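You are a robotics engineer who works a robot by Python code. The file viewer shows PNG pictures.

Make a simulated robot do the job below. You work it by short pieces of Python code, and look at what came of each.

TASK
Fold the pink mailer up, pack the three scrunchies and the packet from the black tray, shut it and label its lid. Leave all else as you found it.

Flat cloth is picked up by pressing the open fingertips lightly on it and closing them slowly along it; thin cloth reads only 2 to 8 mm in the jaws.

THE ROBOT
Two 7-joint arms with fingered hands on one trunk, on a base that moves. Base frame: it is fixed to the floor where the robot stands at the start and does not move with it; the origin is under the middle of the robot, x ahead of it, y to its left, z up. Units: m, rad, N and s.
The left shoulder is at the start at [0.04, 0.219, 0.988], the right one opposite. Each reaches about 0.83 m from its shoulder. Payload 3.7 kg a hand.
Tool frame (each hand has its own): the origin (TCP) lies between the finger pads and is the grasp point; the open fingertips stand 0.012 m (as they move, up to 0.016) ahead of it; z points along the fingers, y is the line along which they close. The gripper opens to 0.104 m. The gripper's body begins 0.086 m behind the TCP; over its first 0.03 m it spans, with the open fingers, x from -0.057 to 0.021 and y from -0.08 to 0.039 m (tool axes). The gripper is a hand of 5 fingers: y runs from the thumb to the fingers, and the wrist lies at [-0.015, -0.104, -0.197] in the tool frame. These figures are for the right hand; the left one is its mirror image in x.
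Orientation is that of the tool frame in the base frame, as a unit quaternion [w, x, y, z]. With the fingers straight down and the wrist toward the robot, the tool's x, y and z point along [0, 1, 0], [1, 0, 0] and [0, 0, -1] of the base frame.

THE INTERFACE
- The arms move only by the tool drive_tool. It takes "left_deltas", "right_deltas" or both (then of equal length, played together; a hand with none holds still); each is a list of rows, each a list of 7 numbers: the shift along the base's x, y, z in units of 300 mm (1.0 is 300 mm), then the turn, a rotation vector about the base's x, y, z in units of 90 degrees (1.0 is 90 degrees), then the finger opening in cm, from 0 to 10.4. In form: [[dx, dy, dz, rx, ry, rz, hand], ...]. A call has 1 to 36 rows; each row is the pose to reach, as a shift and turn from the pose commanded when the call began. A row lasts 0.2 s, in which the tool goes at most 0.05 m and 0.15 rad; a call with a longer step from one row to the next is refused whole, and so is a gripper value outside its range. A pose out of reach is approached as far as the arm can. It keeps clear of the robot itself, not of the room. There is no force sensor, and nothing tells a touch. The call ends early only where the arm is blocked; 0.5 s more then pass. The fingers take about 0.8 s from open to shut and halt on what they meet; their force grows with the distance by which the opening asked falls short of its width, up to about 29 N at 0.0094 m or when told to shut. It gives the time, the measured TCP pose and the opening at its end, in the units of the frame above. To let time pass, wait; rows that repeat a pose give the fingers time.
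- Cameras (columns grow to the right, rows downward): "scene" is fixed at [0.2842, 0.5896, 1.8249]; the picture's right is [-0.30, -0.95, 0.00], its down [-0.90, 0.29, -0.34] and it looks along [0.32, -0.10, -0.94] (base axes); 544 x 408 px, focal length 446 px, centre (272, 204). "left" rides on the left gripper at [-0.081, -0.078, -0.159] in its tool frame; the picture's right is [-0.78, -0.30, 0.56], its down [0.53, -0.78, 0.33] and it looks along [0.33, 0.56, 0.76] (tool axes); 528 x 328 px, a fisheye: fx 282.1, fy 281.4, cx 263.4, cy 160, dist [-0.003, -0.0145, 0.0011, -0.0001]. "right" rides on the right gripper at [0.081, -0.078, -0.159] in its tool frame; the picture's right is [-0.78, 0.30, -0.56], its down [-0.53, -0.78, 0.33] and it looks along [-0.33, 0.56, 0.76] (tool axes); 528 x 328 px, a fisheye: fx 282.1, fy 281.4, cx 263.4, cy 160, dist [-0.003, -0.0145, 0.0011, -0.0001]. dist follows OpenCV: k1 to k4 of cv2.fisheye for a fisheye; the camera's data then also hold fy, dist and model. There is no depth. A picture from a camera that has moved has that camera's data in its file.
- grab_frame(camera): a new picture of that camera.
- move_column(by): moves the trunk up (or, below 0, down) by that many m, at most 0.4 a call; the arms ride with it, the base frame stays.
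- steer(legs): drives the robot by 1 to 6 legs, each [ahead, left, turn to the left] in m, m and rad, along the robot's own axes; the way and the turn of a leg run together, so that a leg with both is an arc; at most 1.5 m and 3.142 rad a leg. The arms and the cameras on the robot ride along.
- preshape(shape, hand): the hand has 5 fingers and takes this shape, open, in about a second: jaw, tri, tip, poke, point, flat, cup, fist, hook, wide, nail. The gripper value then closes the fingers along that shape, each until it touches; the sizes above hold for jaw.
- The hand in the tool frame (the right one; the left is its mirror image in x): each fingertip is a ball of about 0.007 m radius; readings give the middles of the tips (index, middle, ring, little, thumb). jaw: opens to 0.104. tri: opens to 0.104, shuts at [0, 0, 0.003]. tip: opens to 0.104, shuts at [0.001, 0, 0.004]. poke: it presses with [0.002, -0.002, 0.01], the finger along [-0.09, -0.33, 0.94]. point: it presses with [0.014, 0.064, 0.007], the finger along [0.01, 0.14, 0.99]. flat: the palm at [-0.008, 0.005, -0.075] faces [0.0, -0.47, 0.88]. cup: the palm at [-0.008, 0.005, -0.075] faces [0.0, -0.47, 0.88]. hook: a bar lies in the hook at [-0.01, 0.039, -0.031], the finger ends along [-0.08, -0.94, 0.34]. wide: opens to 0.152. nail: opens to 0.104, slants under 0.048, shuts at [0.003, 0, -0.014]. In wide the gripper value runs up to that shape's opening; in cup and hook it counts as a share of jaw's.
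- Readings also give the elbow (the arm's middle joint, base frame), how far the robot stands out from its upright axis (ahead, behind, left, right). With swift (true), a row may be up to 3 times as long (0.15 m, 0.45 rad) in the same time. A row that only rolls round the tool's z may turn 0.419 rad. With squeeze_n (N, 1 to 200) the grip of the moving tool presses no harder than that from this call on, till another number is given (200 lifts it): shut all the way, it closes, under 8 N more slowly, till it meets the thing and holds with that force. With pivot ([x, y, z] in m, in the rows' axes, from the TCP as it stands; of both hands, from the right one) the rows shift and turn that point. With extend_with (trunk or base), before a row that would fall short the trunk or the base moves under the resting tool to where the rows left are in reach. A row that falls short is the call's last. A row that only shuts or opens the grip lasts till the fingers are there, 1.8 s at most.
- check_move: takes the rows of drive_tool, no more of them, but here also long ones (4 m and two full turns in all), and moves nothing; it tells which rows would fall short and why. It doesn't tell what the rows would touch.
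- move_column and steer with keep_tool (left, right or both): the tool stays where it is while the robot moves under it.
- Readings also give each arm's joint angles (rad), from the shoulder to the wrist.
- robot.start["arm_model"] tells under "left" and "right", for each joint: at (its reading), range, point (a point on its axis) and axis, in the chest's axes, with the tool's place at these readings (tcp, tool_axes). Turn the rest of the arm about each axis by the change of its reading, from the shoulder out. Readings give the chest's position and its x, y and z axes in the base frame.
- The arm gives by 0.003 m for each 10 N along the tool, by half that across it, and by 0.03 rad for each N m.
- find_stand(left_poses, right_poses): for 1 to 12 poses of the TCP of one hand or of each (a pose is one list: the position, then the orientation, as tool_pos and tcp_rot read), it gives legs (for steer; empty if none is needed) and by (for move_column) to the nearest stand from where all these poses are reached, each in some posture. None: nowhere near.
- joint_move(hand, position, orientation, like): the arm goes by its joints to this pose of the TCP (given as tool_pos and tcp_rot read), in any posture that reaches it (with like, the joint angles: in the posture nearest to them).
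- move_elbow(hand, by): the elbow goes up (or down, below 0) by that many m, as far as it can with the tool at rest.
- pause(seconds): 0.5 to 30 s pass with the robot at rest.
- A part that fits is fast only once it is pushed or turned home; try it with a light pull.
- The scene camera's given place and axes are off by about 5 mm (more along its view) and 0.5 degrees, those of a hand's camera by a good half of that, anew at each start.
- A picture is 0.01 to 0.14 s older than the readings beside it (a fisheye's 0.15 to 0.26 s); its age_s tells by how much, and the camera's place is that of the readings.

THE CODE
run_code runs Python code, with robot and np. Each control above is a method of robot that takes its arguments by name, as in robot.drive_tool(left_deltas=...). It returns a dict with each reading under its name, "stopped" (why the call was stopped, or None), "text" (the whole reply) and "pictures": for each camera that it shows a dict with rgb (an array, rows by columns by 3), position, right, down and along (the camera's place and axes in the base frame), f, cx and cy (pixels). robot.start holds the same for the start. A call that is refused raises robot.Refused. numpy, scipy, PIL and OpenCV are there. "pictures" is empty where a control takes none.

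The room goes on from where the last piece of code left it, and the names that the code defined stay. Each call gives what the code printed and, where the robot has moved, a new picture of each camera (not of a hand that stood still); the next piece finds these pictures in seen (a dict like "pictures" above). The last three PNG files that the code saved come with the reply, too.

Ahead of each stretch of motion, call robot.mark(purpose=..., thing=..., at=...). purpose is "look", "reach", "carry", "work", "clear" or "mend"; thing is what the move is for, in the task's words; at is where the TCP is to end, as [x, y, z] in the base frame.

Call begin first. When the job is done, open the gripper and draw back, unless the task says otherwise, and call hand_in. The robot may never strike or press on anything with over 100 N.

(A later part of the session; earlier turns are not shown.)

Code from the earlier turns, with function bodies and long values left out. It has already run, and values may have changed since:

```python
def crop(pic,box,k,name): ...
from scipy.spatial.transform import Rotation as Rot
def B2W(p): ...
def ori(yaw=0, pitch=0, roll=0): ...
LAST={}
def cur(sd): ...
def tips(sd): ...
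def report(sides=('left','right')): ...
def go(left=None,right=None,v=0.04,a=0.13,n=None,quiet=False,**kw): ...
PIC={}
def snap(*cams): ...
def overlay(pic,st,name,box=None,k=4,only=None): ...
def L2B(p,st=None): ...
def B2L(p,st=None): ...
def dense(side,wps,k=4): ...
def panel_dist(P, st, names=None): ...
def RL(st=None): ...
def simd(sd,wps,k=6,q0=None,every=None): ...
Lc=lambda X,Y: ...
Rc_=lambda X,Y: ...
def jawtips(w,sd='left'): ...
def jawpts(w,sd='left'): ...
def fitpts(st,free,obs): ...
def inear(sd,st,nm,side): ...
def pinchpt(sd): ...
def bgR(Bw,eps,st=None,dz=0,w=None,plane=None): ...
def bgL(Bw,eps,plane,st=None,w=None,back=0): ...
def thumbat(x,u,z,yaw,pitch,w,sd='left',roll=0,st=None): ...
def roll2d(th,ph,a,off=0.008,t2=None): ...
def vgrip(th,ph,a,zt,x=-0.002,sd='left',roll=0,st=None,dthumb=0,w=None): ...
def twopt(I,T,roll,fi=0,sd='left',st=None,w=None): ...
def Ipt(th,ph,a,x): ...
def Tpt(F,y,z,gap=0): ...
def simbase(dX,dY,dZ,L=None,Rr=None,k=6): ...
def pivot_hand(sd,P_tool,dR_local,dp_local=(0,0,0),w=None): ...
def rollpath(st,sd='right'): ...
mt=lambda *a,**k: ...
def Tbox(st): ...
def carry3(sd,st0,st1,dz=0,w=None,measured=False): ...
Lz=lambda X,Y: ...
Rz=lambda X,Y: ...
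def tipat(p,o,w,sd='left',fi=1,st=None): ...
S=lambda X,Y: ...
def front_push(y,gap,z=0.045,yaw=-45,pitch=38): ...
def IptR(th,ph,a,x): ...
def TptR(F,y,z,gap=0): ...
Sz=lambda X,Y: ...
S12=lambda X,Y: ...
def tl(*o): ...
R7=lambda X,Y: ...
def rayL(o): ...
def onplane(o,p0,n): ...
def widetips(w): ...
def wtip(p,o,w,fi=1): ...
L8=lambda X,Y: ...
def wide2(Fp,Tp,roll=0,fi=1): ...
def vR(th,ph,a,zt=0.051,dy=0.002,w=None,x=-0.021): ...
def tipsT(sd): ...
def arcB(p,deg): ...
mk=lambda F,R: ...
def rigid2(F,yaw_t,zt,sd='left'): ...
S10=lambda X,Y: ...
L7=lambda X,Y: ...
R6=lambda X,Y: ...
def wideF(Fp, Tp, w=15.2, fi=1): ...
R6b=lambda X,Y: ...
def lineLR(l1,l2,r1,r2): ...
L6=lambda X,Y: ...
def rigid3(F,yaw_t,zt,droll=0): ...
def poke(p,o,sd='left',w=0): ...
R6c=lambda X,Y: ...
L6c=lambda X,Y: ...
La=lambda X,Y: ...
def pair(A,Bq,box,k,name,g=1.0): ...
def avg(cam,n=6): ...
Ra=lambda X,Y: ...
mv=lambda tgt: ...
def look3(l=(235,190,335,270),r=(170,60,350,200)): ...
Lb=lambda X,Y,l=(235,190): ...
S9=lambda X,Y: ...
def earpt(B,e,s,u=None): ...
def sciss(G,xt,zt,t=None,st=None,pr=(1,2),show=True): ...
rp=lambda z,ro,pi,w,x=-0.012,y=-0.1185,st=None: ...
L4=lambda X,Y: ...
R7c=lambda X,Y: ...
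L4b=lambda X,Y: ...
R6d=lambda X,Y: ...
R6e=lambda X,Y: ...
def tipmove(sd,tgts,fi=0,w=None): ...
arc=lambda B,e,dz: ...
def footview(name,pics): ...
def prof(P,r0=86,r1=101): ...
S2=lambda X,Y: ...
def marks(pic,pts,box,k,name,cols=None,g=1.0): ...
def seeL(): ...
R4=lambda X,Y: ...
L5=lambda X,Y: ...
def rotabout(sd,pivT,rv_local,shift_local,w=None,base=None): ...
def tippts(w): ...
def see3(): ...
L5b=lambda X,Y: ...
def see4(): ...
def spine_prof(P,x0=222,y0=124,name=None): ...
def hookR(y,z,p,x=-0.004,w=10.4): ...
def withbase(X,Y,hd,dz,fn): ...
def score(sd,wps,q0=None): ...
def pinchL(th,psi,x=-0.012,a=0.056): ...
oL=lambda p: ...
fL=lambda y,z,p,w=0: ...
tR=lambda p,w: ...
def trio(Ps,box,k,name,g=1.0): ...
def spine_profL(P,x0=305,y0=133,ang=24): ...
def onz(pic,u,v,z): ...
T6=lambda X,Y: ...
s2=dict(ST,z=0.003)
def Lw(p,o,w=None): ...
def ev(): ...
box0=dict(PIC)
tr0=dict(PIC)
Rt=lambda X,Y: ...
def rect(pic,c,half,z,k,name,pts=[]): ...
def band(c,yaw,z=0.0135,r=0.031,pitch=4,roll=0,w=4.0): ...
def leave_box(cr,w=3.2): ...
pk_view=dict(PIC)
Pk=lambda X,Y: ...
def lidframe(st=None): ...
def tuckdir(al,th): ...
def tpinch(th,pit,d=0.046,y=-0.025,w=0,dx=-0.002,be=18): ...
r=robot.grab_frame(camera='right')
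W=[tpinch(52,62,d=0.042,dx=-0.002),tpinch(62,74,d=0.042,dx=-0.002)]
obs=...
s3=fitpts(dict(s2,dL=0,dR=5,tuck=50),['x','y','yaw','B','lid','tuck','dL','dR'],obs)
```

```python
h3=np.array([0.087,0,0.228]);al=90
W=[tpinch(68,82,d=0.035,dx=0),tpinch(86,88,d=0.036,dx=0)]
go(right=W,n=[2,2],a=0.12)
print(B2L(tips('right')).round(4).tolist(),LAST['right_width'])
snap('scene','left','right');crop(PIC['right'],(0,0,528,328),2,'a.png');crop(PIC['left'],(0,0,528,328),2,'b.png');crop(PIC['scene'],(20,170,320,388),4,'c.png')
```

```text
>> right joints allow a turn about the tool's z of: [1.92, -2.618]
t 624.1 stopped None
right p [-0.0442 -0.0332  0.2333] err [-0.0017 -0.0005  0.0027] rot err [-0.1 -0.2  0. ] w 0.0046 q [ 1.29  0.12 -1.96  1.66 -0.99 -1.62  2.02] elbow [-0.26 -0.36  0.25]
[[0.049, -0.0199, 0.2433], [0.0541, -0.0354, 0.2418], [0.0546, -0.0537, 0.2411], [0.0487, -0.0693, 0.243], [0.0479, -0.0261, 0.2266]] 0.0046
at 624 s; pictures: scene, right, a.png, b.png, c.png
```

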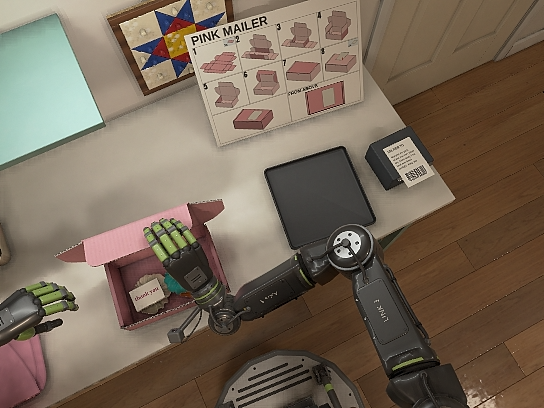

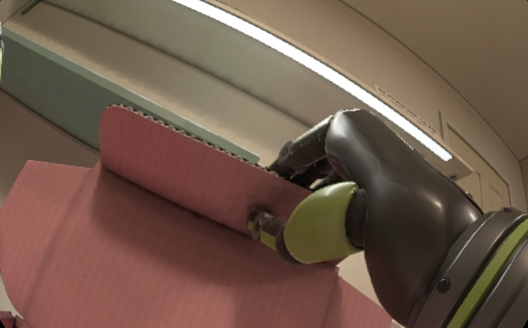

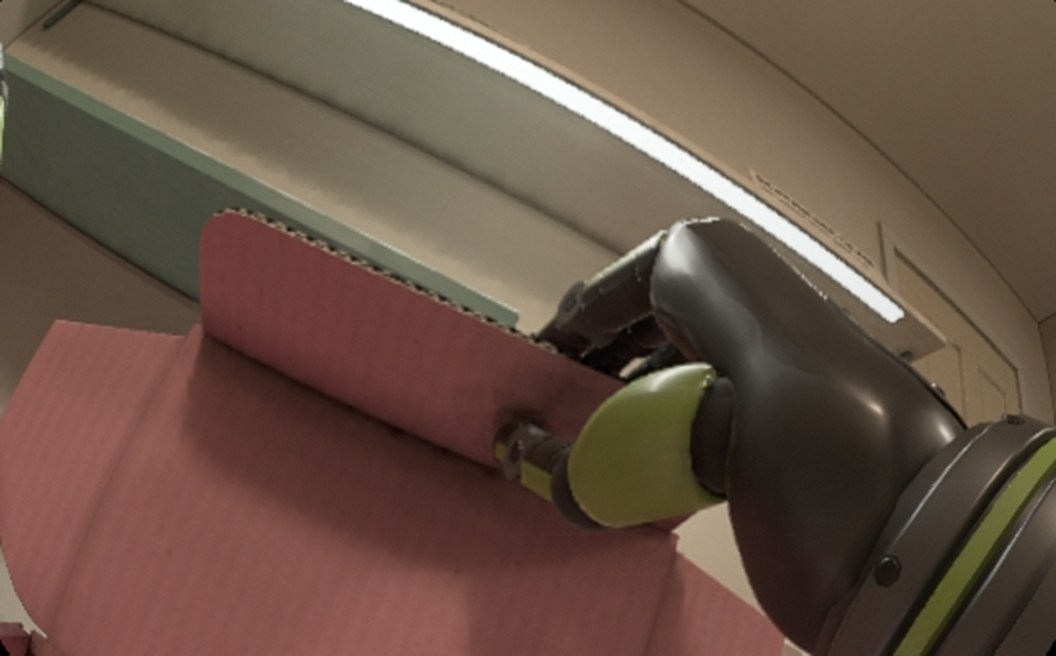

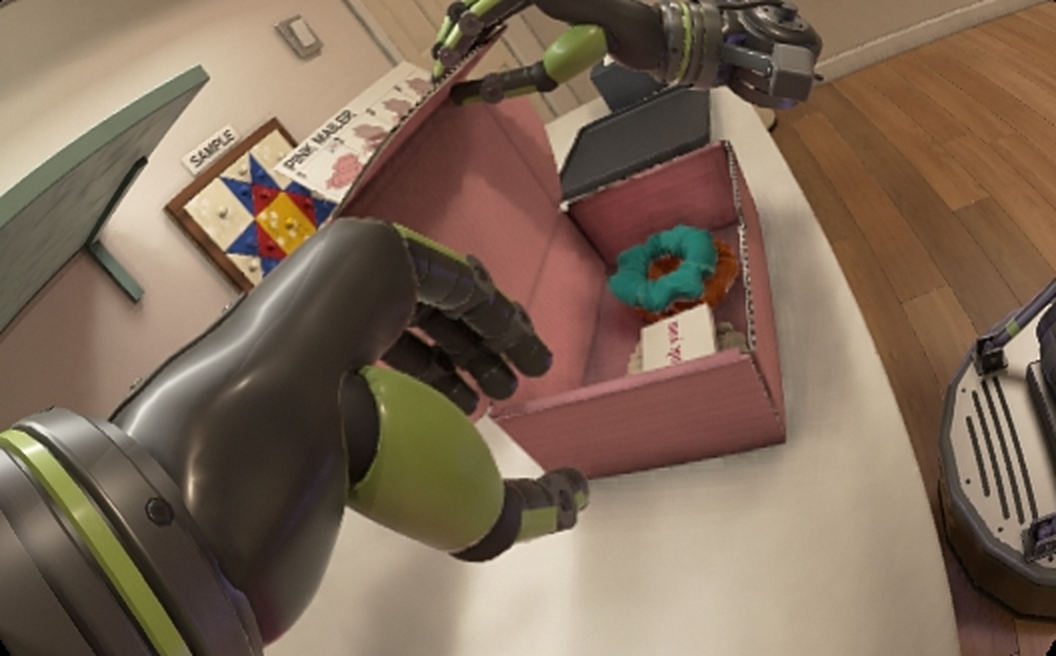

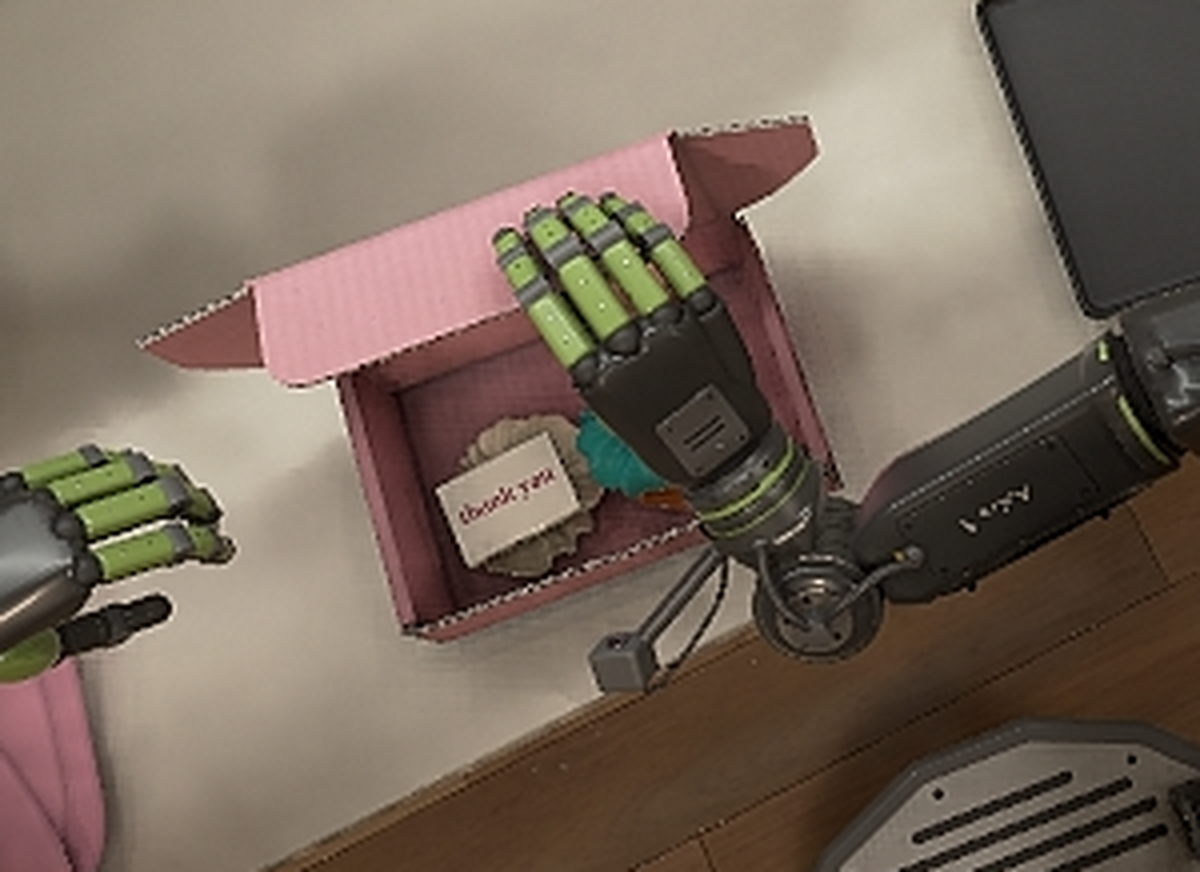

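```python
def tpush(th,pit,w,d=0.035,y=-0.035,be=18,sd='right',fi=1,gap=0.008,hh=None,a_=None):
    t,n=tuckdir(al if a_ is None else a_,th);R=ori(0,pit,0)@Rot.from_euler('y',be,degrees=True).as_matrix()
    p=(h3 if hh is None else hh)+[0,y,0]+d*t+gap*n
    return tipat(p,R,w,sd=sd,fi=fi)
h3=np.array([0.087,0,0.228])
W=[tpush(92,84,2.2),tpush(106,79,4.2),tpush(120,75,4.6),tpush(131,72,4.6)]
for w in W: print(B2L(w[0]).round(4))
simd('right',W)
go(right=W,n=[2,2,2,2],a=0.12)
print(B2L(tips('right')).round(4).tolist(),LAST['right_width'])
snap('scene','left','right');crop(PIC['right'],(0,0,528,328),2,'a.png');crop(PIC['left'],(0,0,528,328),2,'b.png');crop(PIC['scene'],(20,170,320,388),4,'c.png')
```

```text
[ 0.0427 -0.0258  0.2176]
[ 0.0387 -0.0258  0.1999]
[ 0.038  -0.0258  0.1903]
[ 0.0392 -0.0258  0.1848]
right [-0.048 -0.032  0.218] [ 1.27  0.12 -1.95  1.68 -0.94 -1.61  2.  ] e 0.0 elb [-0.26 -0.36  0.24] wr [-0.25 -0.09  0.13]
right [-0.052 -0.032  0.2  ] [ 1.25  0.12 -1.94  1.71 -0.88 -1.6   1.99] e 0.0 elb [-0.26 -0.36  0.24] wr [-0.26 -0.09  0.13]
right [-0.053 -0.032  0.19 ] [ 1.24  0.13 -1.92  1.74 -0.82 -1.59  1.99] e 0.0 elb [-0.27 -0.36  0.23] wr [-0.26 -0.09  0.14]
right [-0.051 -0.032  0.185] [ 1.24  0.14 -1.9   1.75 -0.77 -1.57  1.98] e 0.0 elb [-0.27 -0.36  0.23] wr [-0.26 -0.09  0.14]
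>> right joints allow a turn about the tool's z of: [1.745, -2.618]
t 626.1 stopped None
right p [-0.0522 -0.0318  0.1902] err [-0.0008 -0.0002  0.0054] rot err [-0.  -0.9  0.4] w 0.0486 q [ 1.24  0.15 -1.9   1.77 -0.79 -1.57  1.98] elbow [-0.27 -0.37  0.24]
[[0.0486, -0.0194, 0.2167], [0.0556, -0.0352, 0.2219], [0.0572, -0.0516, 0.2201], [0.0494, -0.0701, 0.2201], [0.032, -0.0251, 0.16]] 0.0486
at 626 s; pictures: scene, right, a.png, b.png, c.png
```

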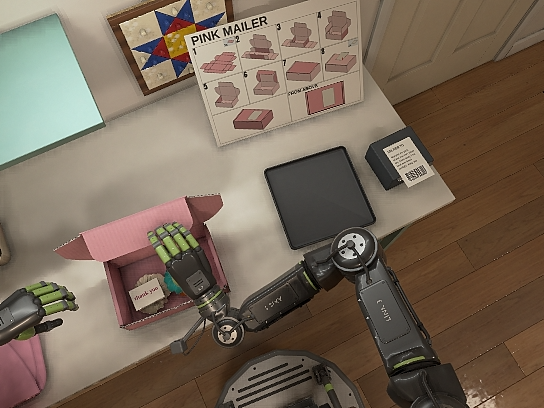

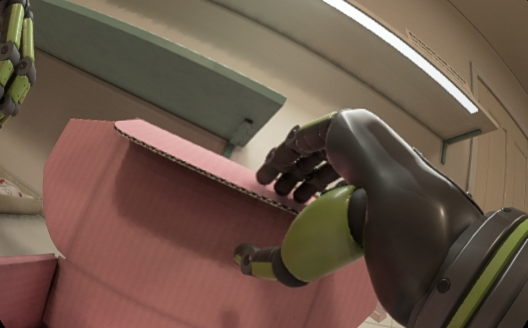

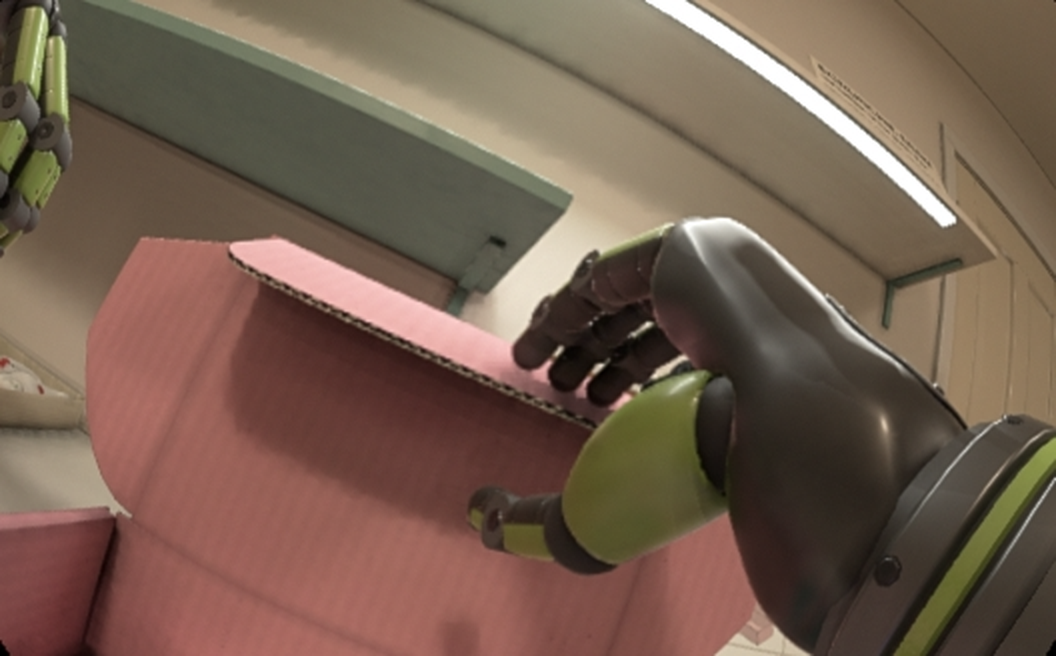

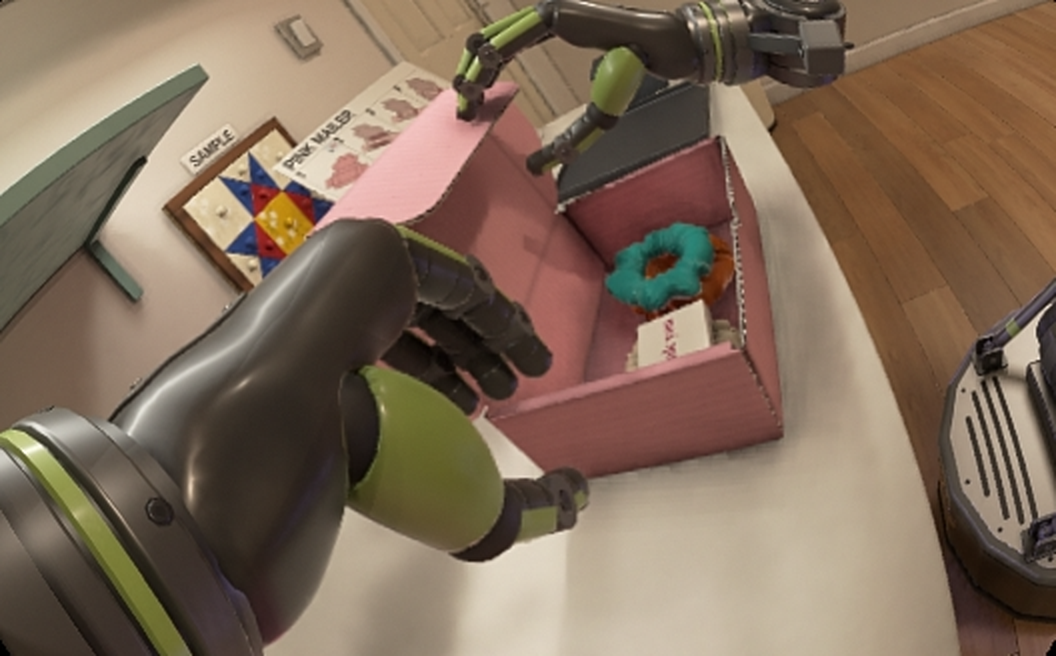

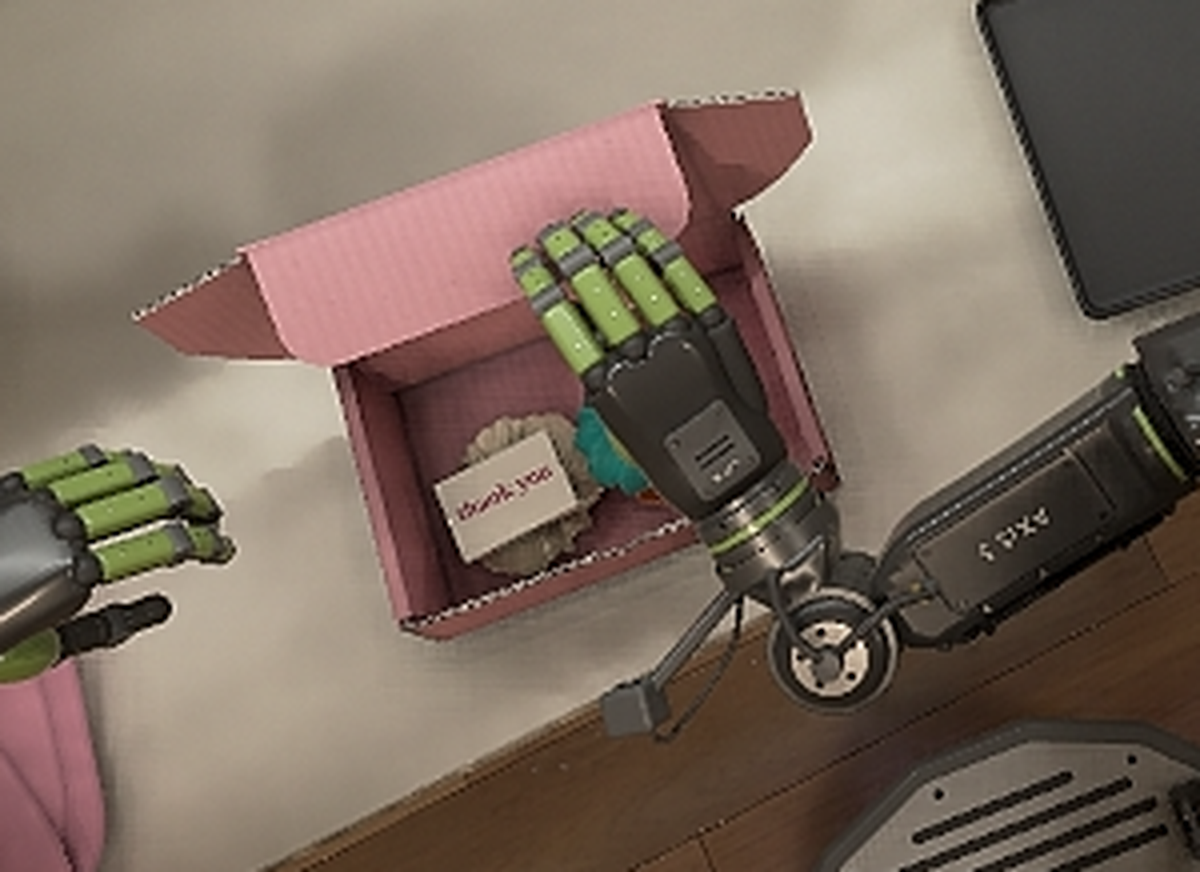

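```python
obs=[Rc_(277,235)+('lid',2),Rc_(140,238)+('dL',4),Rc_(236,260)+('tuck',4),Rc_(130,517)+('lid',1),
Lc(783,436)+('base',3),Lc(720,138)+('oR',3),Lc(557,207)+('B',3),Lc(515,93)+('tuck',5),Lc(425,213)+('tuck',4),Lc(742,347)+('oL',3),
S(133,317)+('dL',4),S(798,90)+('dR',4),S(660,100)+('lid',3),S(241,248)+('lid',2),S(330,366)+('tuck',4),S(402,627)+('oL',3),S(436,641)+('base',3)]
s3=fitpts(dict(s2,dL=0,dR=5,tuck=110),['x','y','z','ry','yaw','B','lid','tuck','dL','dR'],obs);print(lidframe(s3))
overlay(PIC['left'],s3,'a.png',(140,0,420,260),4,['lid','tuck','dL','dR','B','base','F'])
```

```text
{'x': -0.0873, 'y': -0.0012, 'z': 0.0058, 'ry': 1.3618, 'yaw': -5.1587, 'B': 86.6674, 'lid': -2.7963, 'tuck': 122.995, 'dL': -1.1857, 'dR': 5.8452} res [-1.1  0.6  2.  -0.7  1.1  0.3  0.3 -0.5  0.5  0.3 -0.5 -0.9  1.2  1.3  0.6 -1.9  1.2  0.8 -0.7  0.9 -0.4  0.4 -0.3  0.1 -0.5 -0.8 -1.   0.5 -1.5
 -0.2  0.5  0.6  2.9  0.5]
(array([0.083 , 0.0019, 0.0792]), array([0.1026, 0.0022, 0.228 ]), np.float64(97.49008201229212))
at 626 s; pictures: a.png
```

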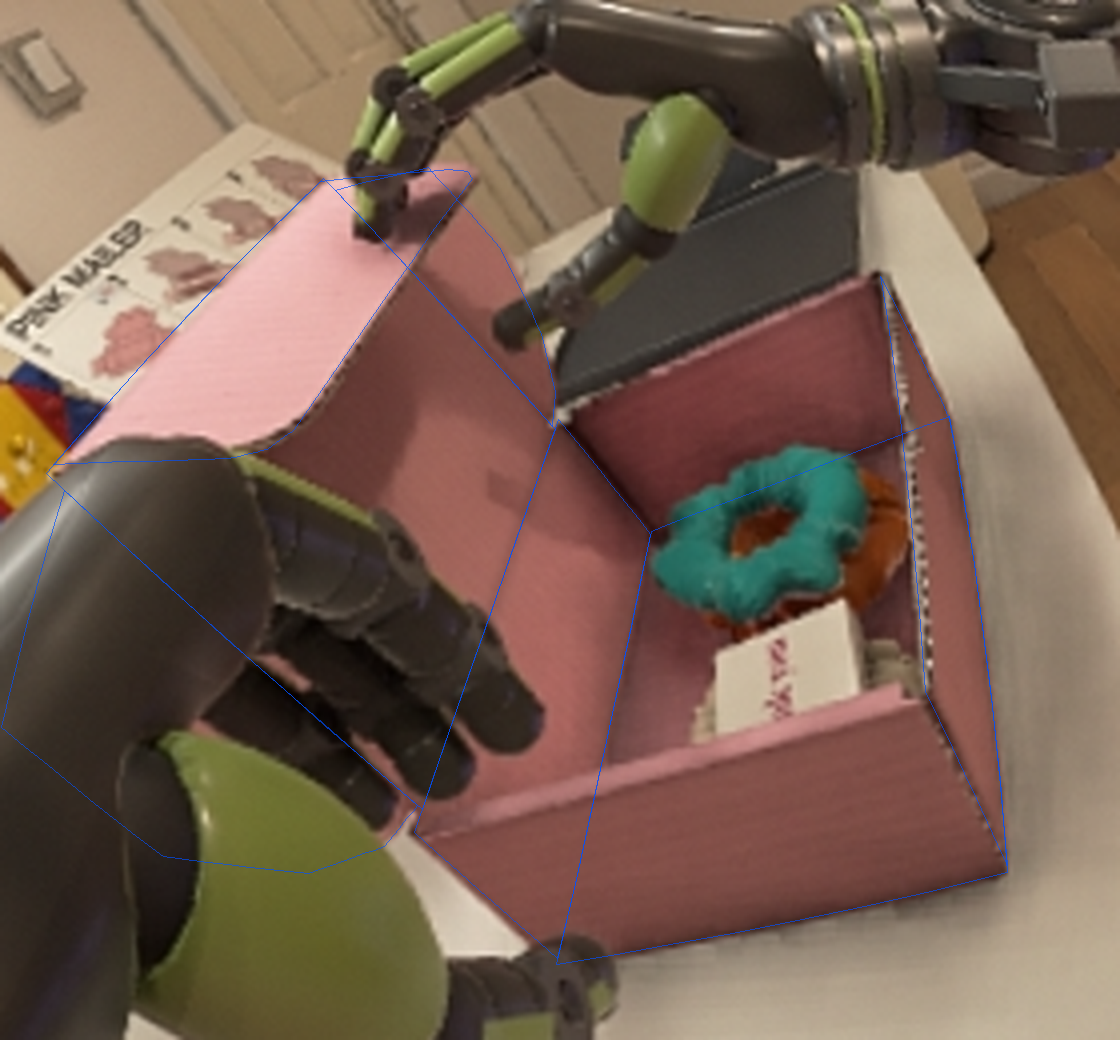

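```python
def shake(sd,psi,dn=20,tilt=0):
    ps=np.radians(psi);z=np.array([np.sin(ps),np.cos(ps),0]);y=np.array([np.cos(ps),-np.sin(ps),0]);x=np.cross(y,z)
    R=np.c_[x,y,z]@Rot.from_euler('y',-dn,degrees=True).as_matrix()
    R=Rot.from_euler('y',-tilt,degrees=True).as_matrix()@R
    return R if sd=='right' else np.diag([1,-1,1])@R@np.diag([-1,1,1])
H2=np.array([0.084,0,0.078])
def flapfr(sd,alp,phi):
    sy=-1 if sd=='right' else 1;a=np.radians(alp);f=np.radians(phi)
    u=np.array([-np.cos(a),0,np.sin(a)]);nin=np.array([-np.sin(a),0,-np.cos(a)]);Y=np.array([0,sy,0.])
    return H2+Y*0.108,u,Y*np.cos(f)+nin*np.sin(f),Y*np.sin(f)-nin*np.cos(f)
def fpinch(sd,alp,phi,psi,w=0,u=0.098,d=0.047,dn=20):
    o,U,D,N=flapfr(sd,alp,phi);R=shake(sd,psi,dn)
    return (L2B(o+u*U+d*D-R@[0,0,0.003]),RL()@R,w)
def fpush(sd,alp,phi,psi,w,u=0.104,d=0.047,dn=20,tilt=0):
    o,U,D,N=flapfr(sd,alp,phi);R=shake(sd,psi,dn,tilt);t=jawtips(w,sd)@R.T
    p=o+u*U+d*D+0.0083*N-t[0];p=p-N*(((p+t[:4]-o)@N).min()-0.0083)
    return (L2B(p),RL()@R,w)
def clear(sd,w,st,names):
    Pp,Rd=jawpts(w[2],sd);P=B2L(w[0]+Pp@w[1].T);out={}
    for nm in names:
        ds=[panel_dist(P[i:i+1],st,[nm])[nm][0]-Rd[i] for i in range(len(P))];i=int(np.argmin(ds));out[nm]=(round(float(ds[i]),3),i)
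    return out
def stl(alp,phi,th=50): return dict(s2,B=84.5,lid=180-alp-84.5,dL=phi,dR=phi,tuck=th)
PB_=[(93,0,20,None),(92,30,35,None),(91,60,50,None),(90,72,48,3),(89,86,35,7),(86,97,15,8),(78,98,-10,8),(60,98,-14,6),(42,98,-14,5)]
for sd in ('right','left'):
    W=[fpinch(sd,a,f,p) if w is None else fpush(sd,a,f,p,w) for a,f,p,w in PB_]
    if sd=='right':
        for w,(a,f,p,_) in zip(W,PB_): print((a,f,p),clear(sd,w,stl(a,f),['lid','tuck','dR','oR']))
    pre_=[(L2B([0.03,(-1 if sd=='right' else 1)*0.24,0.2]),RL()@shake(sd,20),4)]
    simd(sd,pre_+W)
```

```text
(93, 0, 20) {'lid': (0.038, 28), 'tuck': (0.062, 0), 'dR': (-0.002, 14), 'oR': (0.082, 14)}
(92, 30, 35) {'lid': (0.039, 0), 'tuck': (0.061, 0), 'dR': (0.0, 0), 'oR': (0.078, 14)}
(91, 60, 50) {'lid': (0.037, 0), 'tuck': (0.059, 0), 'dR': (0.0, 0), 'oR': (0.066, 21)}
(90, 72, 48) {'lid': (0.04, 0), 'tuck': (0.061, 0), 'dR': (0.001, 0), 'oR': (0.065, 21)}
(89, 86, 35) {'lid': (0.04, 0), 'tuck': (0.06, 0), 'dR': (0.001, 0), 'oR': (0.062, 21)}
(86, 97, 15) {'lid': (0.04, 0), 'tuck': (0.057, 1), 'dR': (0.001, 0), 'oR': (0.059, 21)}
(78, 98, -10) {'lid': (0.034, 2), 'tuck': (0.051, 3), 'dR': (0.001, 0), 'oR': (0.051, 21)}
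(60, 98, -14) {'lid': (0.028, 3), 'tuck': (0.052, 3), 'dR': (0.001, 0), 'oR': (0.028, 14)}
(42, 98, -14) {'lid': (0.027, 3), 'tuck': (0.057, 1), 'dR': (0.001, 0), 'oR': (-0.002, 14)}
right [-0.083 -0.244  0.2  ] [ 1.29  1.12 -1.58  2.18  0.05 -0.54  2.74] e 0.0 elb [-0.44 -0.6   0.3 ] wr [-0.26 -0.37  0.25]
right [-0.016 -0.168  0.177] [ 1.27  0.77 -1.57  1.92  0.02 -0.63  2.75] e 0.0 elb [-0.35 -0.54  0.27] wr [-0.19 -0.29  0.23]
right [-0.041 -0.159  0.178] [ 1.19  0.67 -1.54  2.09 -0.07 -1.15  2.83] e 0.0 elb [-0.33 -0.51  0.25] wr [-0.24 -0.23  0.23]
right [-0.059 -0.139  0.178] [ 1.13  0.43 -1.53  2.1  -0.15 -1.64  2.87] e 0.0 elb [-0.3  -0.45  0.22] wr [-0.28 -0.16  0.23]
right [-0.077 -0.121  0.178] [ 1.12  0.4  -1.55  2.14 -0.16 -1.67  2.87] e 0.0 elb [-0.3  -0.44  0.21] wr [-0.29 -0.15  0.23]
right [-0.1   -0.101  0.177] [ 1.14  0.5  -1.59  2.22 -0.15 -1.44  2.84] e 0.0 elb [-0.31 -0.47  0.22] wr [-0.3  -0.18  0.23]
right [-0.116 -0.103  0.174] [ 1.21  0.73 -1.63  2.22 -0.09 -0.89  2.79] e 0.0 elb [-0.35 -0.53  0.26] wr [-0.28 -0.24  0.23]
right [-0.13  -0.121  0.165] [ 1.37  0.87 -1.76  2.02 -0.03 -0.12  2.71] e 0.0 elb [-0.37 -0.56  0.3 ] wr [-0.22 -0.32  0.22]
right [-0.144 -0.121  0.14 ] [ 1.28  0.87 -1.73  1.98 -0.08 -0.03  2.67] e 0.0 elb [-0.37 -0.56  0.28] wr [-0.22 -0.32  0.19]
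right [-0.155 -0.118  0.108] [ 1.12  0.87 -1.65  1.96 -0.13 -0.02  2.63] e 0.0 elb [-0.38 -0.56  0.25] wr [-0.23 -0.32  0.16]
left [-0.033  0.234  0.2  ] [-0.12  1.49 -0.1   1.69  2.81 -0.41 -0.09] e 0.0001 elb [-0.46  0.44  0.32] wr [-0.18  0.39  0.25]
left [0.016 0.146 0.177] [ 0.63  1.24 -0.78  1.69  2.09 -0.28  0.53] e 0.0 elb [-0.4   0.41  0.26] wr [-0.13  0.31  0.23]
left [-0.01   0.142  0.178] [ 0.12  1.1  -0.2   2.01  0.68 -0.45  1.81] e 0.0 elb [-0.45  0.4   0.2 ] wr [-0.19  0.26  0.23]
left [-0.031  0.126  0.178] [ 0.04  0.78 -0.08  2.24  0.2  -0.88  2.  ] e 0.0 elb [-0.46  0.34  0.12] wr [-0.24  0.19  0.23]
left [-0.053  0.113  0.178] [-0.02  0.78 -0.07  2.31  0.19 -0.89  2.  ] e 0.0 elb [-0.47  0.35  0.12] wr [-0.26  0.18  0.23]
left [-0.079  0.097  0.177] [-0.13  0.99 -0.03  2.29  0.43 -0.62  1.94] e 0.0 elb [-0.49  0.39  0.17] wr [-0.26  0.21  0.23]
left [-0.095  0.103  0.174] [ 0.46  1.51 -0.84  2.09  0.49  0.05  2.18] e 0.0005 elb [-0.45  0.44  0.32] wr [-0.23  0.27  0.23]
left [-0.105  0.123  0.165] [ 0.82  1.38 -1.12  1.69 -0.29  0.74  2.83] e 0.0 elb [-0.42  0.43  0.3 ] wr [-0.15  0.34  0.22]
left [-0.119  0.126  0.14 ] [ 0.78  1.36 -1.13  1.64 -0.27  0.82  2.74] e 0.0 elb [-0.42  0.42  0.29] wr [-0.15  0.34  0.19]
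left [-0.13   0.126  0.108] [ 0.7   1.34 -1.14  1.63 -0.21  0.81  2.62] e 0.0 elb [-0.42  0.42  0.28] wr [-0.16  0.34  0.16]
at 626 s; pictures: none, as the robot has not moved
```

```python
PB_=[(93,0,15,None),(92,30,30,None),(91,60,45,None),(90,72,45,2.2),(89,86,32,4.5),(86,97,10,5),(78,98,-15,5),(60,98,-20,5),(42,98,-20,5)]
for dn in (50,):
  for sd in ('right','left'):
    W=[fpinch(sd,a,f,p,dn=dn,u=0.098,d=0.044) if w is None else fpush(sd,a,f,p,w,dn=dn,u=0.102,d=0.042) for a,f,p,w in PB_]
    if sd=='right':
        for w,(a,f,p,_) in zip(W,PB_): print((a,f,p),clear(sd,w,stl(a,f),['lid','tuck','dR','oR']))
    pre_=[(L2B([0.05,(-1 if sd=='right' else 1)*0.21,0.23]),RL()@shake(sd,15,dn),4)]
    simd(sd,pre_+W)
```

```text
(93, 0, 15) {'lid': (0.035, 0), 'tuck': (0.059, 29), 'dR': (-0.004, 14), 'oR': (0.092, 7)}
(92, 30, 30) {'lid': (0.033, 0), 'tuck': (0.058, 31), 'dR': (0.0, 0), 'oR': (0.089, 14)}
(91, 60, 45) {'lid': (0.031, 0), 'tuck': (0.048, 32), 'dR': (-0.001, 0), 'oR': (0.081, 14)}
(90, 72, 45) {'lid': (0.035, 0), 'tuck': (0.056, 32), 'dR': (0.001, 0), 'oR': (0.08, 14)}
(89, 86, 32) {'lid': (0.035, 0), 'tuck': (0.05, 3), 'dR': (0.001, 0), 'oR': (0.077, 14)}
(86, 97, 10) {'lid': (0.03, 2), 'tuck': (0.038, 3), 'dR': (0.001, 0), 'oR': (0.074, 14)}
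(78, 98, -15) {'lid': (0.016, 3), 'tuck': (0.026, 4), 'dR': (0.001, 0), 'oR': (0.066, 14)}
(60, 98, -20) {'lid': (0.01, 3), 'tuck': (0.033, 4), 'dR': (0.001, 0), 'oR': (0.043, 14)}
(42, 98, -20) {'lid': (0.009, 3), 'tuck': (0.043, 3), 'dR': (0.001, 0), 'oR': (0.016, 14)}
right [-0.06  -0.216  0.23 ] [ 1.45  0.84 -1.33  2.05  0.91 -1.09  1.81] e 0.0 elb [-0.36 -0.55  0.32] wr [-0.21 -0.31  0.37]
right [-0.015 -0.164  0.178] [ 1.37  0.63 -1.39  1.85  0.75 -1.03  1.86] e 0.0 elb [-0.31 -0.51  0.29] wr [-0.16 -0.26  0.32]
right [-0.039 -0.156  0.179] [ 1.35  0.54 -1.4   1.98  0.56 -1.39  2.21] e 0.0 elb [-0.3  -0.48  0.29] wr [-0.2  -0.21  0.32]
right [-0.055 -0.137  0.179] [ 1.35  0.36 -1.42  1.98  0.48 -1.74  2.46] e 0.0 elb [-0.27 -0.43  0.28] wr [-0.23 -0.14  0.32]
right [-0.071 -0.125  0.179] [ 1.34  0.32 -1.42  2.01  0.48 -1.8   2.5 ] e 0.0 elb [-0.27 -0.42  0.28] wr [-0.24 -0.13  0.32]
right [-0.087 -0.112  0.178] [ 1.34  0.41 -1.43  2.09  0.5  -1.61  2.36] e 0.0 elb [-0.28 -0.45  0.28] wr [-0.25 -0.16  0.32]
right [-0.098 -0.114  0.176] [ 1.35  0.61 -1.42  2.11  0.65 -1.17  2.02] e 0.0 elb [-0.31 -0.5   0.29] wr [-0.24 -0.22  0.32]
right [-0.109 -0.126  0.168] [ 1.4   0.74 -1.48  1.97  1.14 -0.73  1.33] e 0.0 elb [-0.34 -0.53  0.3 ] wr [-0.19 -0.28  0.31]
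right [-0.133 -0.126  0.144] [ 1.36  0.78 -1.51  2.    1.18 -0.66  1.22] e 0.0 elb [-0.35 -0.54  0.29] wr [-0.2  -0.29  0.29]
right [-0.149 -0.124  0.113] [ 1.27  0.79 -1.53  2.04  1.04 -0.63  1.29] e 0.0 elb [-0.35 -0.54  0.28] wr [-0.22 -0.28  0.25]
left [-0.016  0.202  0.23 ] [ 1.02  1.38 -0.85  1.76  1.62 -0.86  0.81] e 0.0 elb [-0.41  0.43  0.32] wr [-0.14  0.32  0.37]
left [0.016 0.142 0.178] [ 1.    1.19 -0.93  1.73  1.37 -0.8   0.97] e 0.0 elb [-0.36  0.4   0.28] wr [-0.11  0.26  0.32]
left [-0.008  0.138  0.179] [ 0.94  1.25 -0.91  1.99  0.93 -0.91  1.58] e 0.0 elb [-0.38  0.41  0.29] wr [-0.16  0.22  0.32]
left [-0.028  0.124  0.179] [ 0.93  1.17 -0.91  2.18  0.64 -1.24  2.  ] e 0.0 elb [-0.37  0.4   0.27] wr [-0.2   0.17  0.32]
left [-0.046  0.115  0.179] [ 0.91  1.18 -0.91  2.25  0.62 -1.29  2.05] e 0.0 elb [-0.37  0.4   0.27] wr [-0.21  0.16  0.32]
left [-0.064  0.106  0.178] [ 0.89  1.29 -0.91  2.25  0.77 -1.03  1.85] e 0.0 elb [-0.4   0.42  0.29] wr [-0.22  0.18  0.32]
left [-0.075  0.11   0.176] [ 0.9   1.38 -0.93  2.08  1.31 -0.71  1.14] e 0.0 elb [-0.42  0.43  0.31] wr [-0.19  0.24  0.32]
left [-0.083  0.123  0.168] [ 0.87  1.29 -0.85  1.78  1.96 -0.9   0.21] e 0.0 elb [-0.4   0.42  0.29] wr [-0.13  0.29  0.31]
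left [-0.106  0.128  0.144] [ 0.79  1.32 -0.84  1.78  2.06 -0.9   0.05] e 0.0 elb [-0.41  0.42  0.29] wr [-0.14  0.3   0.29]
left [-0.123  0.13   0.113] [ 0.7   1.36 -0.87  1.82  2.1  -0.8  -0.03] e 0.0 elb [-0.42  0.43  0.29] wr [-0.16  0.3   0.25]
at 626 s; pictures: none, as the robot has not moved
```

```python
h3=np.array([0.097,0,0.228]);al=94
Rrel=[tpush(105,72,4.6,d=0.05),tpush(82,68,4.6,d=0.06)]
Rrel+=[(Rrel[-1][0]+RL()@[-0.035,-0.02,0.008],Rrel[-1][1],4.2)]
def fpre(sd):
    sy=-1 if sd=='right' else 1;g=fpinch(sd,94,0,15,w=4.0,dn=50,u=0.098,d=0.044)
    return [(g[0]+RL()@[-0.03,sy*0.065,0.06],g[1],4.0),(g[0]+RL()@[-0.002,sy*0.035,0.04],g[1],4.0),g]
WR=[(L2B([-0.005,-0.14,0.245]),RL()@shake('right',25,62),4.0)]+fpre('right');WL=[None]+fpre('left')
WL[0]=(L2B([0.01,0.215,0.19]),Rot.from_rotvec(0.5*Rot.from_matrix(WL[1][1]@cur('left')[1].T).as_rotvec()).as_matrix()@cur('left')[1],4.0)
for sd,W,nm in (('right',Rrel[-1:]+WR,'dR'),('left',[cur('left')]+WL,'dL')):
    print(sd,[ (min(v[0] for v in clear(sd,(w[0],w[1],4.0),stl(94,0,55),['lid','tuck',nm]).values())) for w in dense(sd,[(x[0],x[1]) for x in W],3)])
simd('right',Rrel+WR);simd('left',WL)
robot.mark(purpose='clear',thing='tuck flap of the pink mailer',at=list(map(float,B2W(Rrel[-1][0]))))
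go(right=Rrel,v=[0.012,0.014,0.025],a=0.12,squeeze_n=12)
snap('scene','left','right');crop(PIC['right'],(0,0,528,328),2,'a.png');crop(PIC['left'],(0,0,528,328),2,'b.png');crop(PIC['scene'],(20,170,320,388),4,'c.png')
```

```text
right [0.027, 0.023, 0.046, 0.056, 0.047, 0.054, 0.042, 0.033, 0.028, 0.019, 0.017, 0.016]
left [0.053, 0.052, 0.055, 0.046, 0.044, 0.054, 0.042, 0.033, 0.028, 0.019, 0.017, 0.016]
right [-0.06  -0.031  0.2  ] [ 1.25  0.14 -1.88  1.81 -0.76 -1.6   1.93] e 0.0 elb [-0.26 -0.37  0.24] wr [-0.27 -0.08  0.16]
right [-0.069 -0.03   0.223] [ 1.29  0.16 -1.82  1.91 -0.64 -1.61  1.86] e 0.0 elb [-0.26 -0.37  0.25] wr [-0.28 -0.08  0.2 ]
right [-0.105 -0.046  0.231] [ 1.29  0.2  -1.84  2.07 -0.67 -1.71  1.79] e 0.0 elb [-0.26 -0.38  0.25] wr [-0.32 -0.1   0.2 ]
right [-0.107 -0.141  0.245] [ 1.21  0.31 -0.95  2.09  0.63 -1.96  1.82] e 0.0 elb [-0.28 -0.42  0.25] wr [-0.25 -0.18  0.41]
right [-0.05  -0.226  0.238] [ 1.01  0.64 -0.71  2.01  0.81 -1.4   1.47] e 0.0 elb [-0.35 -0.51  0.22] wr [-0.2  -0.32  0.38]
right [-0.019 -0.199  0.218] [ 1.02  0.53 -0.78  1.88  0.72 -1.35  1.46] e 0.0 elb [-0.33 -0.48  0.21] wr [-0.17 -0.29  0.36]
right [-0.014 -0.164  0.178] [ 0.96  0.46 -0.85  1.84  0.6  -1.29  1.5 ] e 0.0 elb [-0.33 -0.46  0.19] wr [-0.16 -0.26  0.32]
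left [-0.056  0.211  0.19 ] [ 0.79  1.4  -0.77  1.59  2.33 -0.87 -0.51] e 0.0 elb [-0.42  0.43  0.31] wr [-0.13  0.38  0.31]
left [-0.005  0.21   0.238] [ 1.07  1.35 -0.86  1.69  1.64 -0.9   0.77] e 0.0 elb [-0.4   0.42  0.32] wr [-0.13  0.33  0.38]
left [0.019 0.177 0.218] [ 1.08  1.23 -0.9   1.66  1.51 -0.88  0.84] e 0.0 elb [-0.37  0.41  0.3 ] wr [-0.11  0.3   0.36]
left [0.018 0.142 0.178] [ 1.02  1.19 -0.95  1.72  1.37 -0.79  0.97] e 0.0 elb [-0.36  0.4   0.28] wr [-0.11  0.26  0.32]
>> right joints allow a turn about the tool's z of: [1.396, -2.793]
t 628.2 stopped None
right p [-0.1033 -0.048   0.2316] err [ 0.0021 -0.0018  0.0004] rot err [-0.  -0.   0.2] w 0.0418 q [ 1.27  0.22 -1.82  2.07 -0.68 -1.69  1.79] elbow [-0.27 -0.39  0.25]
at 628 s; pictures: scene, right, a.png, b.png, c.png
```

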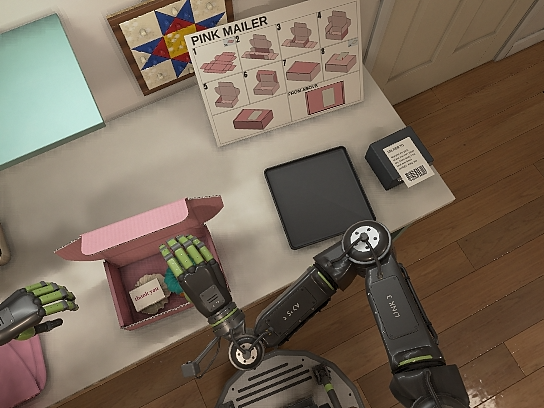

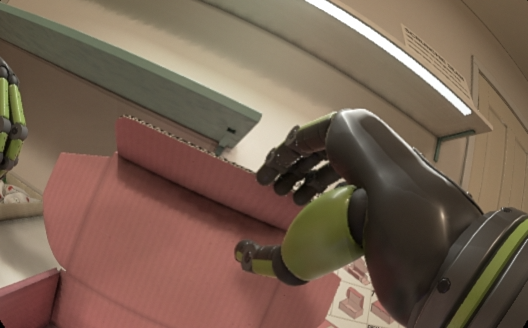

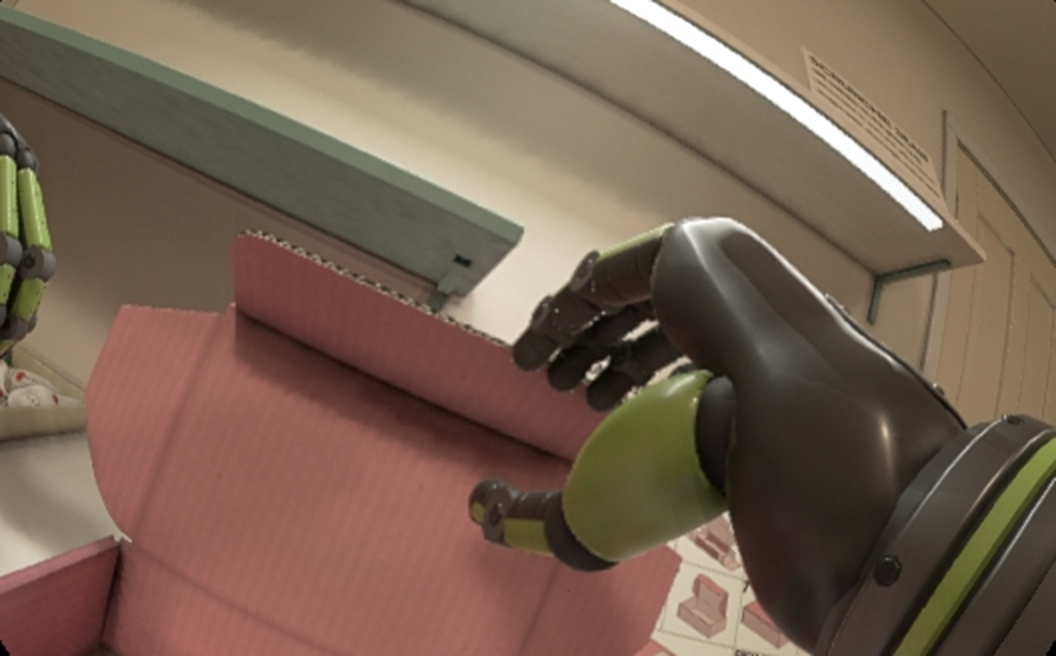

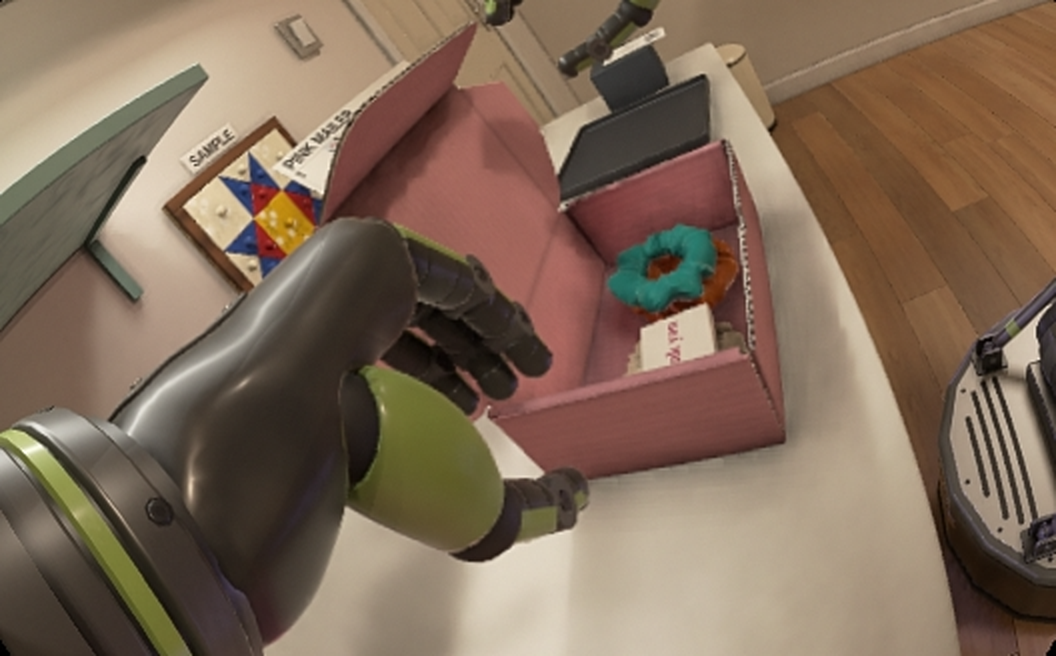

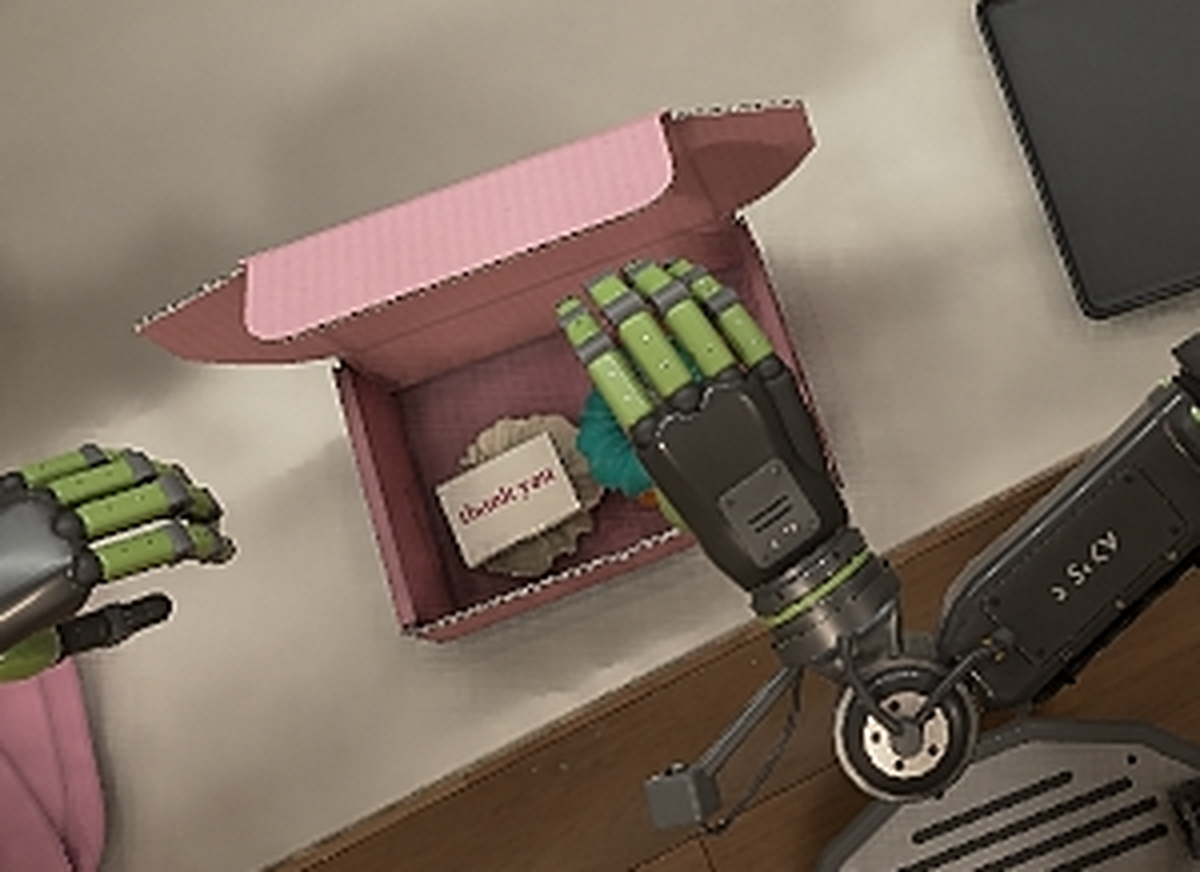

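```python
obs=[Rc_(233,302)+('lid',2),Rc_(121,304)+('dL',4),Rc_(245,234)+('tuck',4),Rc_(131,540)+('lid',1),Rc_(681,549)+('dR',4),
Lc(785,441)+('base',3),Lc(726,141)+('oR',3),Lc(559,208)+('B',3),Lc(474,22)+('tuck',5),Lc(502,82)+('dR',4),Lc(455,82)+('lid',3),
S(136,329)+('dL',4),S(803,101)+('dR',4),S(667,112)+('lid',3),S(246,261)+('lid',2),S(277,340)+('tuck',4),S(650,203)+('tuck',5),S(408,633)+('oL',3)]
s3=fitpts(dict(s2,dL=0,dR=5,tuck=65),['x','y','yaw','B','lid','tuck','dL','dR'],obs);print(lidframe(s3))
crop(PIC['right'],(390,10,490,125),8,'d.png')
WR[0]=(L2B([-0.005,-0.15,0.24]),Rot.from_rotvec(0.6*Rot.from_matrix(WR[1][1]@cur('right')[1].T).as_rotvec()).as_matrix()@cur('right')[1],4.0)
simd('right',WR)
for sd,W,nm in (('right',[cur('right')]+WR,'dR'),):
    print(sd,[ (min(v[0] for v in clear(sd,(w[0],w[1],4.0),s3,['lid','tuck',nm]).values())) for w in dense(sd,[(x[0],x[1]) for x in W],3)])
robot.mark(purpose='reach',thing='dust flaps of the pink mailer',at=list(map(float,B2W(WR[-1][0]))))
go(left=WL,right=WR,v=[0.04,0.04,0.025,0.02],a=0.14)
print(B2L(tips('left')).round(4).tolist(),B2L(tips('right')).round(4).tolist())
snap('scene','left','right');crop(PIC['right'],(0,0,528,328),2,'a.png');crop(PIC['left'],(0,0,528,328),2,'b.png')
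```

```text
{'x': -0.0878, 'y': -0.0009, 'yaw': -5.6594, 'B': 84.6555, 'lid': 0.4986, 'tuck': 66.4232, 'dL': 1.1884, 'dR': 6.5276} res [-0.7  1.7  0.2  0.1  2.  -0.7  0.6  2.3 -1.7  3.   0.   0.6 -0.5 -0.7  0.9  0.8  1.2 -0.7 -0.5 -0.8 -2.9  1.3 -0.2  0.3 -0.1  0.5 -0.8 -0.6 -1.2
 -0.3  0.1  1.1  1.1  1.3 -0.5  0.1]
(array([0.0833, 0.0014, 0.0782]), array([0.096 , 0.0015, 0.2276]), np.float64(94.84585786562467))
right [-0.108 -0.151  0.24 ] [ 1.28  0.61 -1.35  2.36  0.18 -1.51  1.91] e 0.0 elb [-0.32 -0.5   0.27] wr [-0.3  -0.21  0.33]
right [-0.05  -0.226  0.238] [ 1.32  0.82 -1.14  2.01  0.92 -1.16  1.69] e 0.0 elb [-0.36 -0.55  0.3 ] wr [-0.2  -0.32  0.38]
right [-0.019 -0.199  0.218] [ 1.31  0.69 -1.18  1.88  0.85 -1.13  1.69] e 0.0 elb [-0.33 -0.52  0.29] wr [-0.17 -0.29  0.36]
right [-0.014 -0.164  0.178] [ 1.24  0.6  -1.23  1.84  0.71 -1.1   1.77] e 0.0 elb [-0.32 -0.5   0.26] wr [-0.16 -0.26  0.32]
right [0.02, 0.023, 0.047, 0.054, 0.048, 0.055, 0.044, 0.036, 0.024, 0.018, 0.017, 0.017]
>> left joints allow a turn about the tool's z of: [2.094, -2.443]
>> right joints allow a turn about the tool's z of: [2.094, -0.873]
t 632.2 stopped None
left p [0.0162 0.1421 0.1754] err [-0.0017  0.0004 -0.0027] rot err [0.1 0.1 0.2] w 0.0397 q [ 1.04  1.2  -0.98  1.74  1.36 -0.78  1.  ] elbow [-0.37  0.4   0.29]
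right p [-0.0154 -0.1661  0.1757] err [-0.0016 -0.0017 -0.0024] rot err [-0.3  0.1 -0. ] w 0.0402 q [ 1.23  0.61 -1.22  1.85  0.71 -1.11  1.76] elbow [-0.32 -0.5   0.26]
[[0.1167, 0.1533, 0.1765], [0.113, 0.1672, 0.1651], [0.1101, 0.1814, 0.1564], [0.1063, 0.2005, 0.1592], [0.0621, 0.1455, 0.1725]] [[0.1178, -0.1553, 0.1765], [0.1145, -0.169, 0.1659], [0.1107, -0.1843, 0.1567], [0.1063, -0.2025, 0.1575], [0.0624, -0.1467, 0.1725]]
at 632 s; pictures: scene, right, left, d.png, a.png, b.png
```

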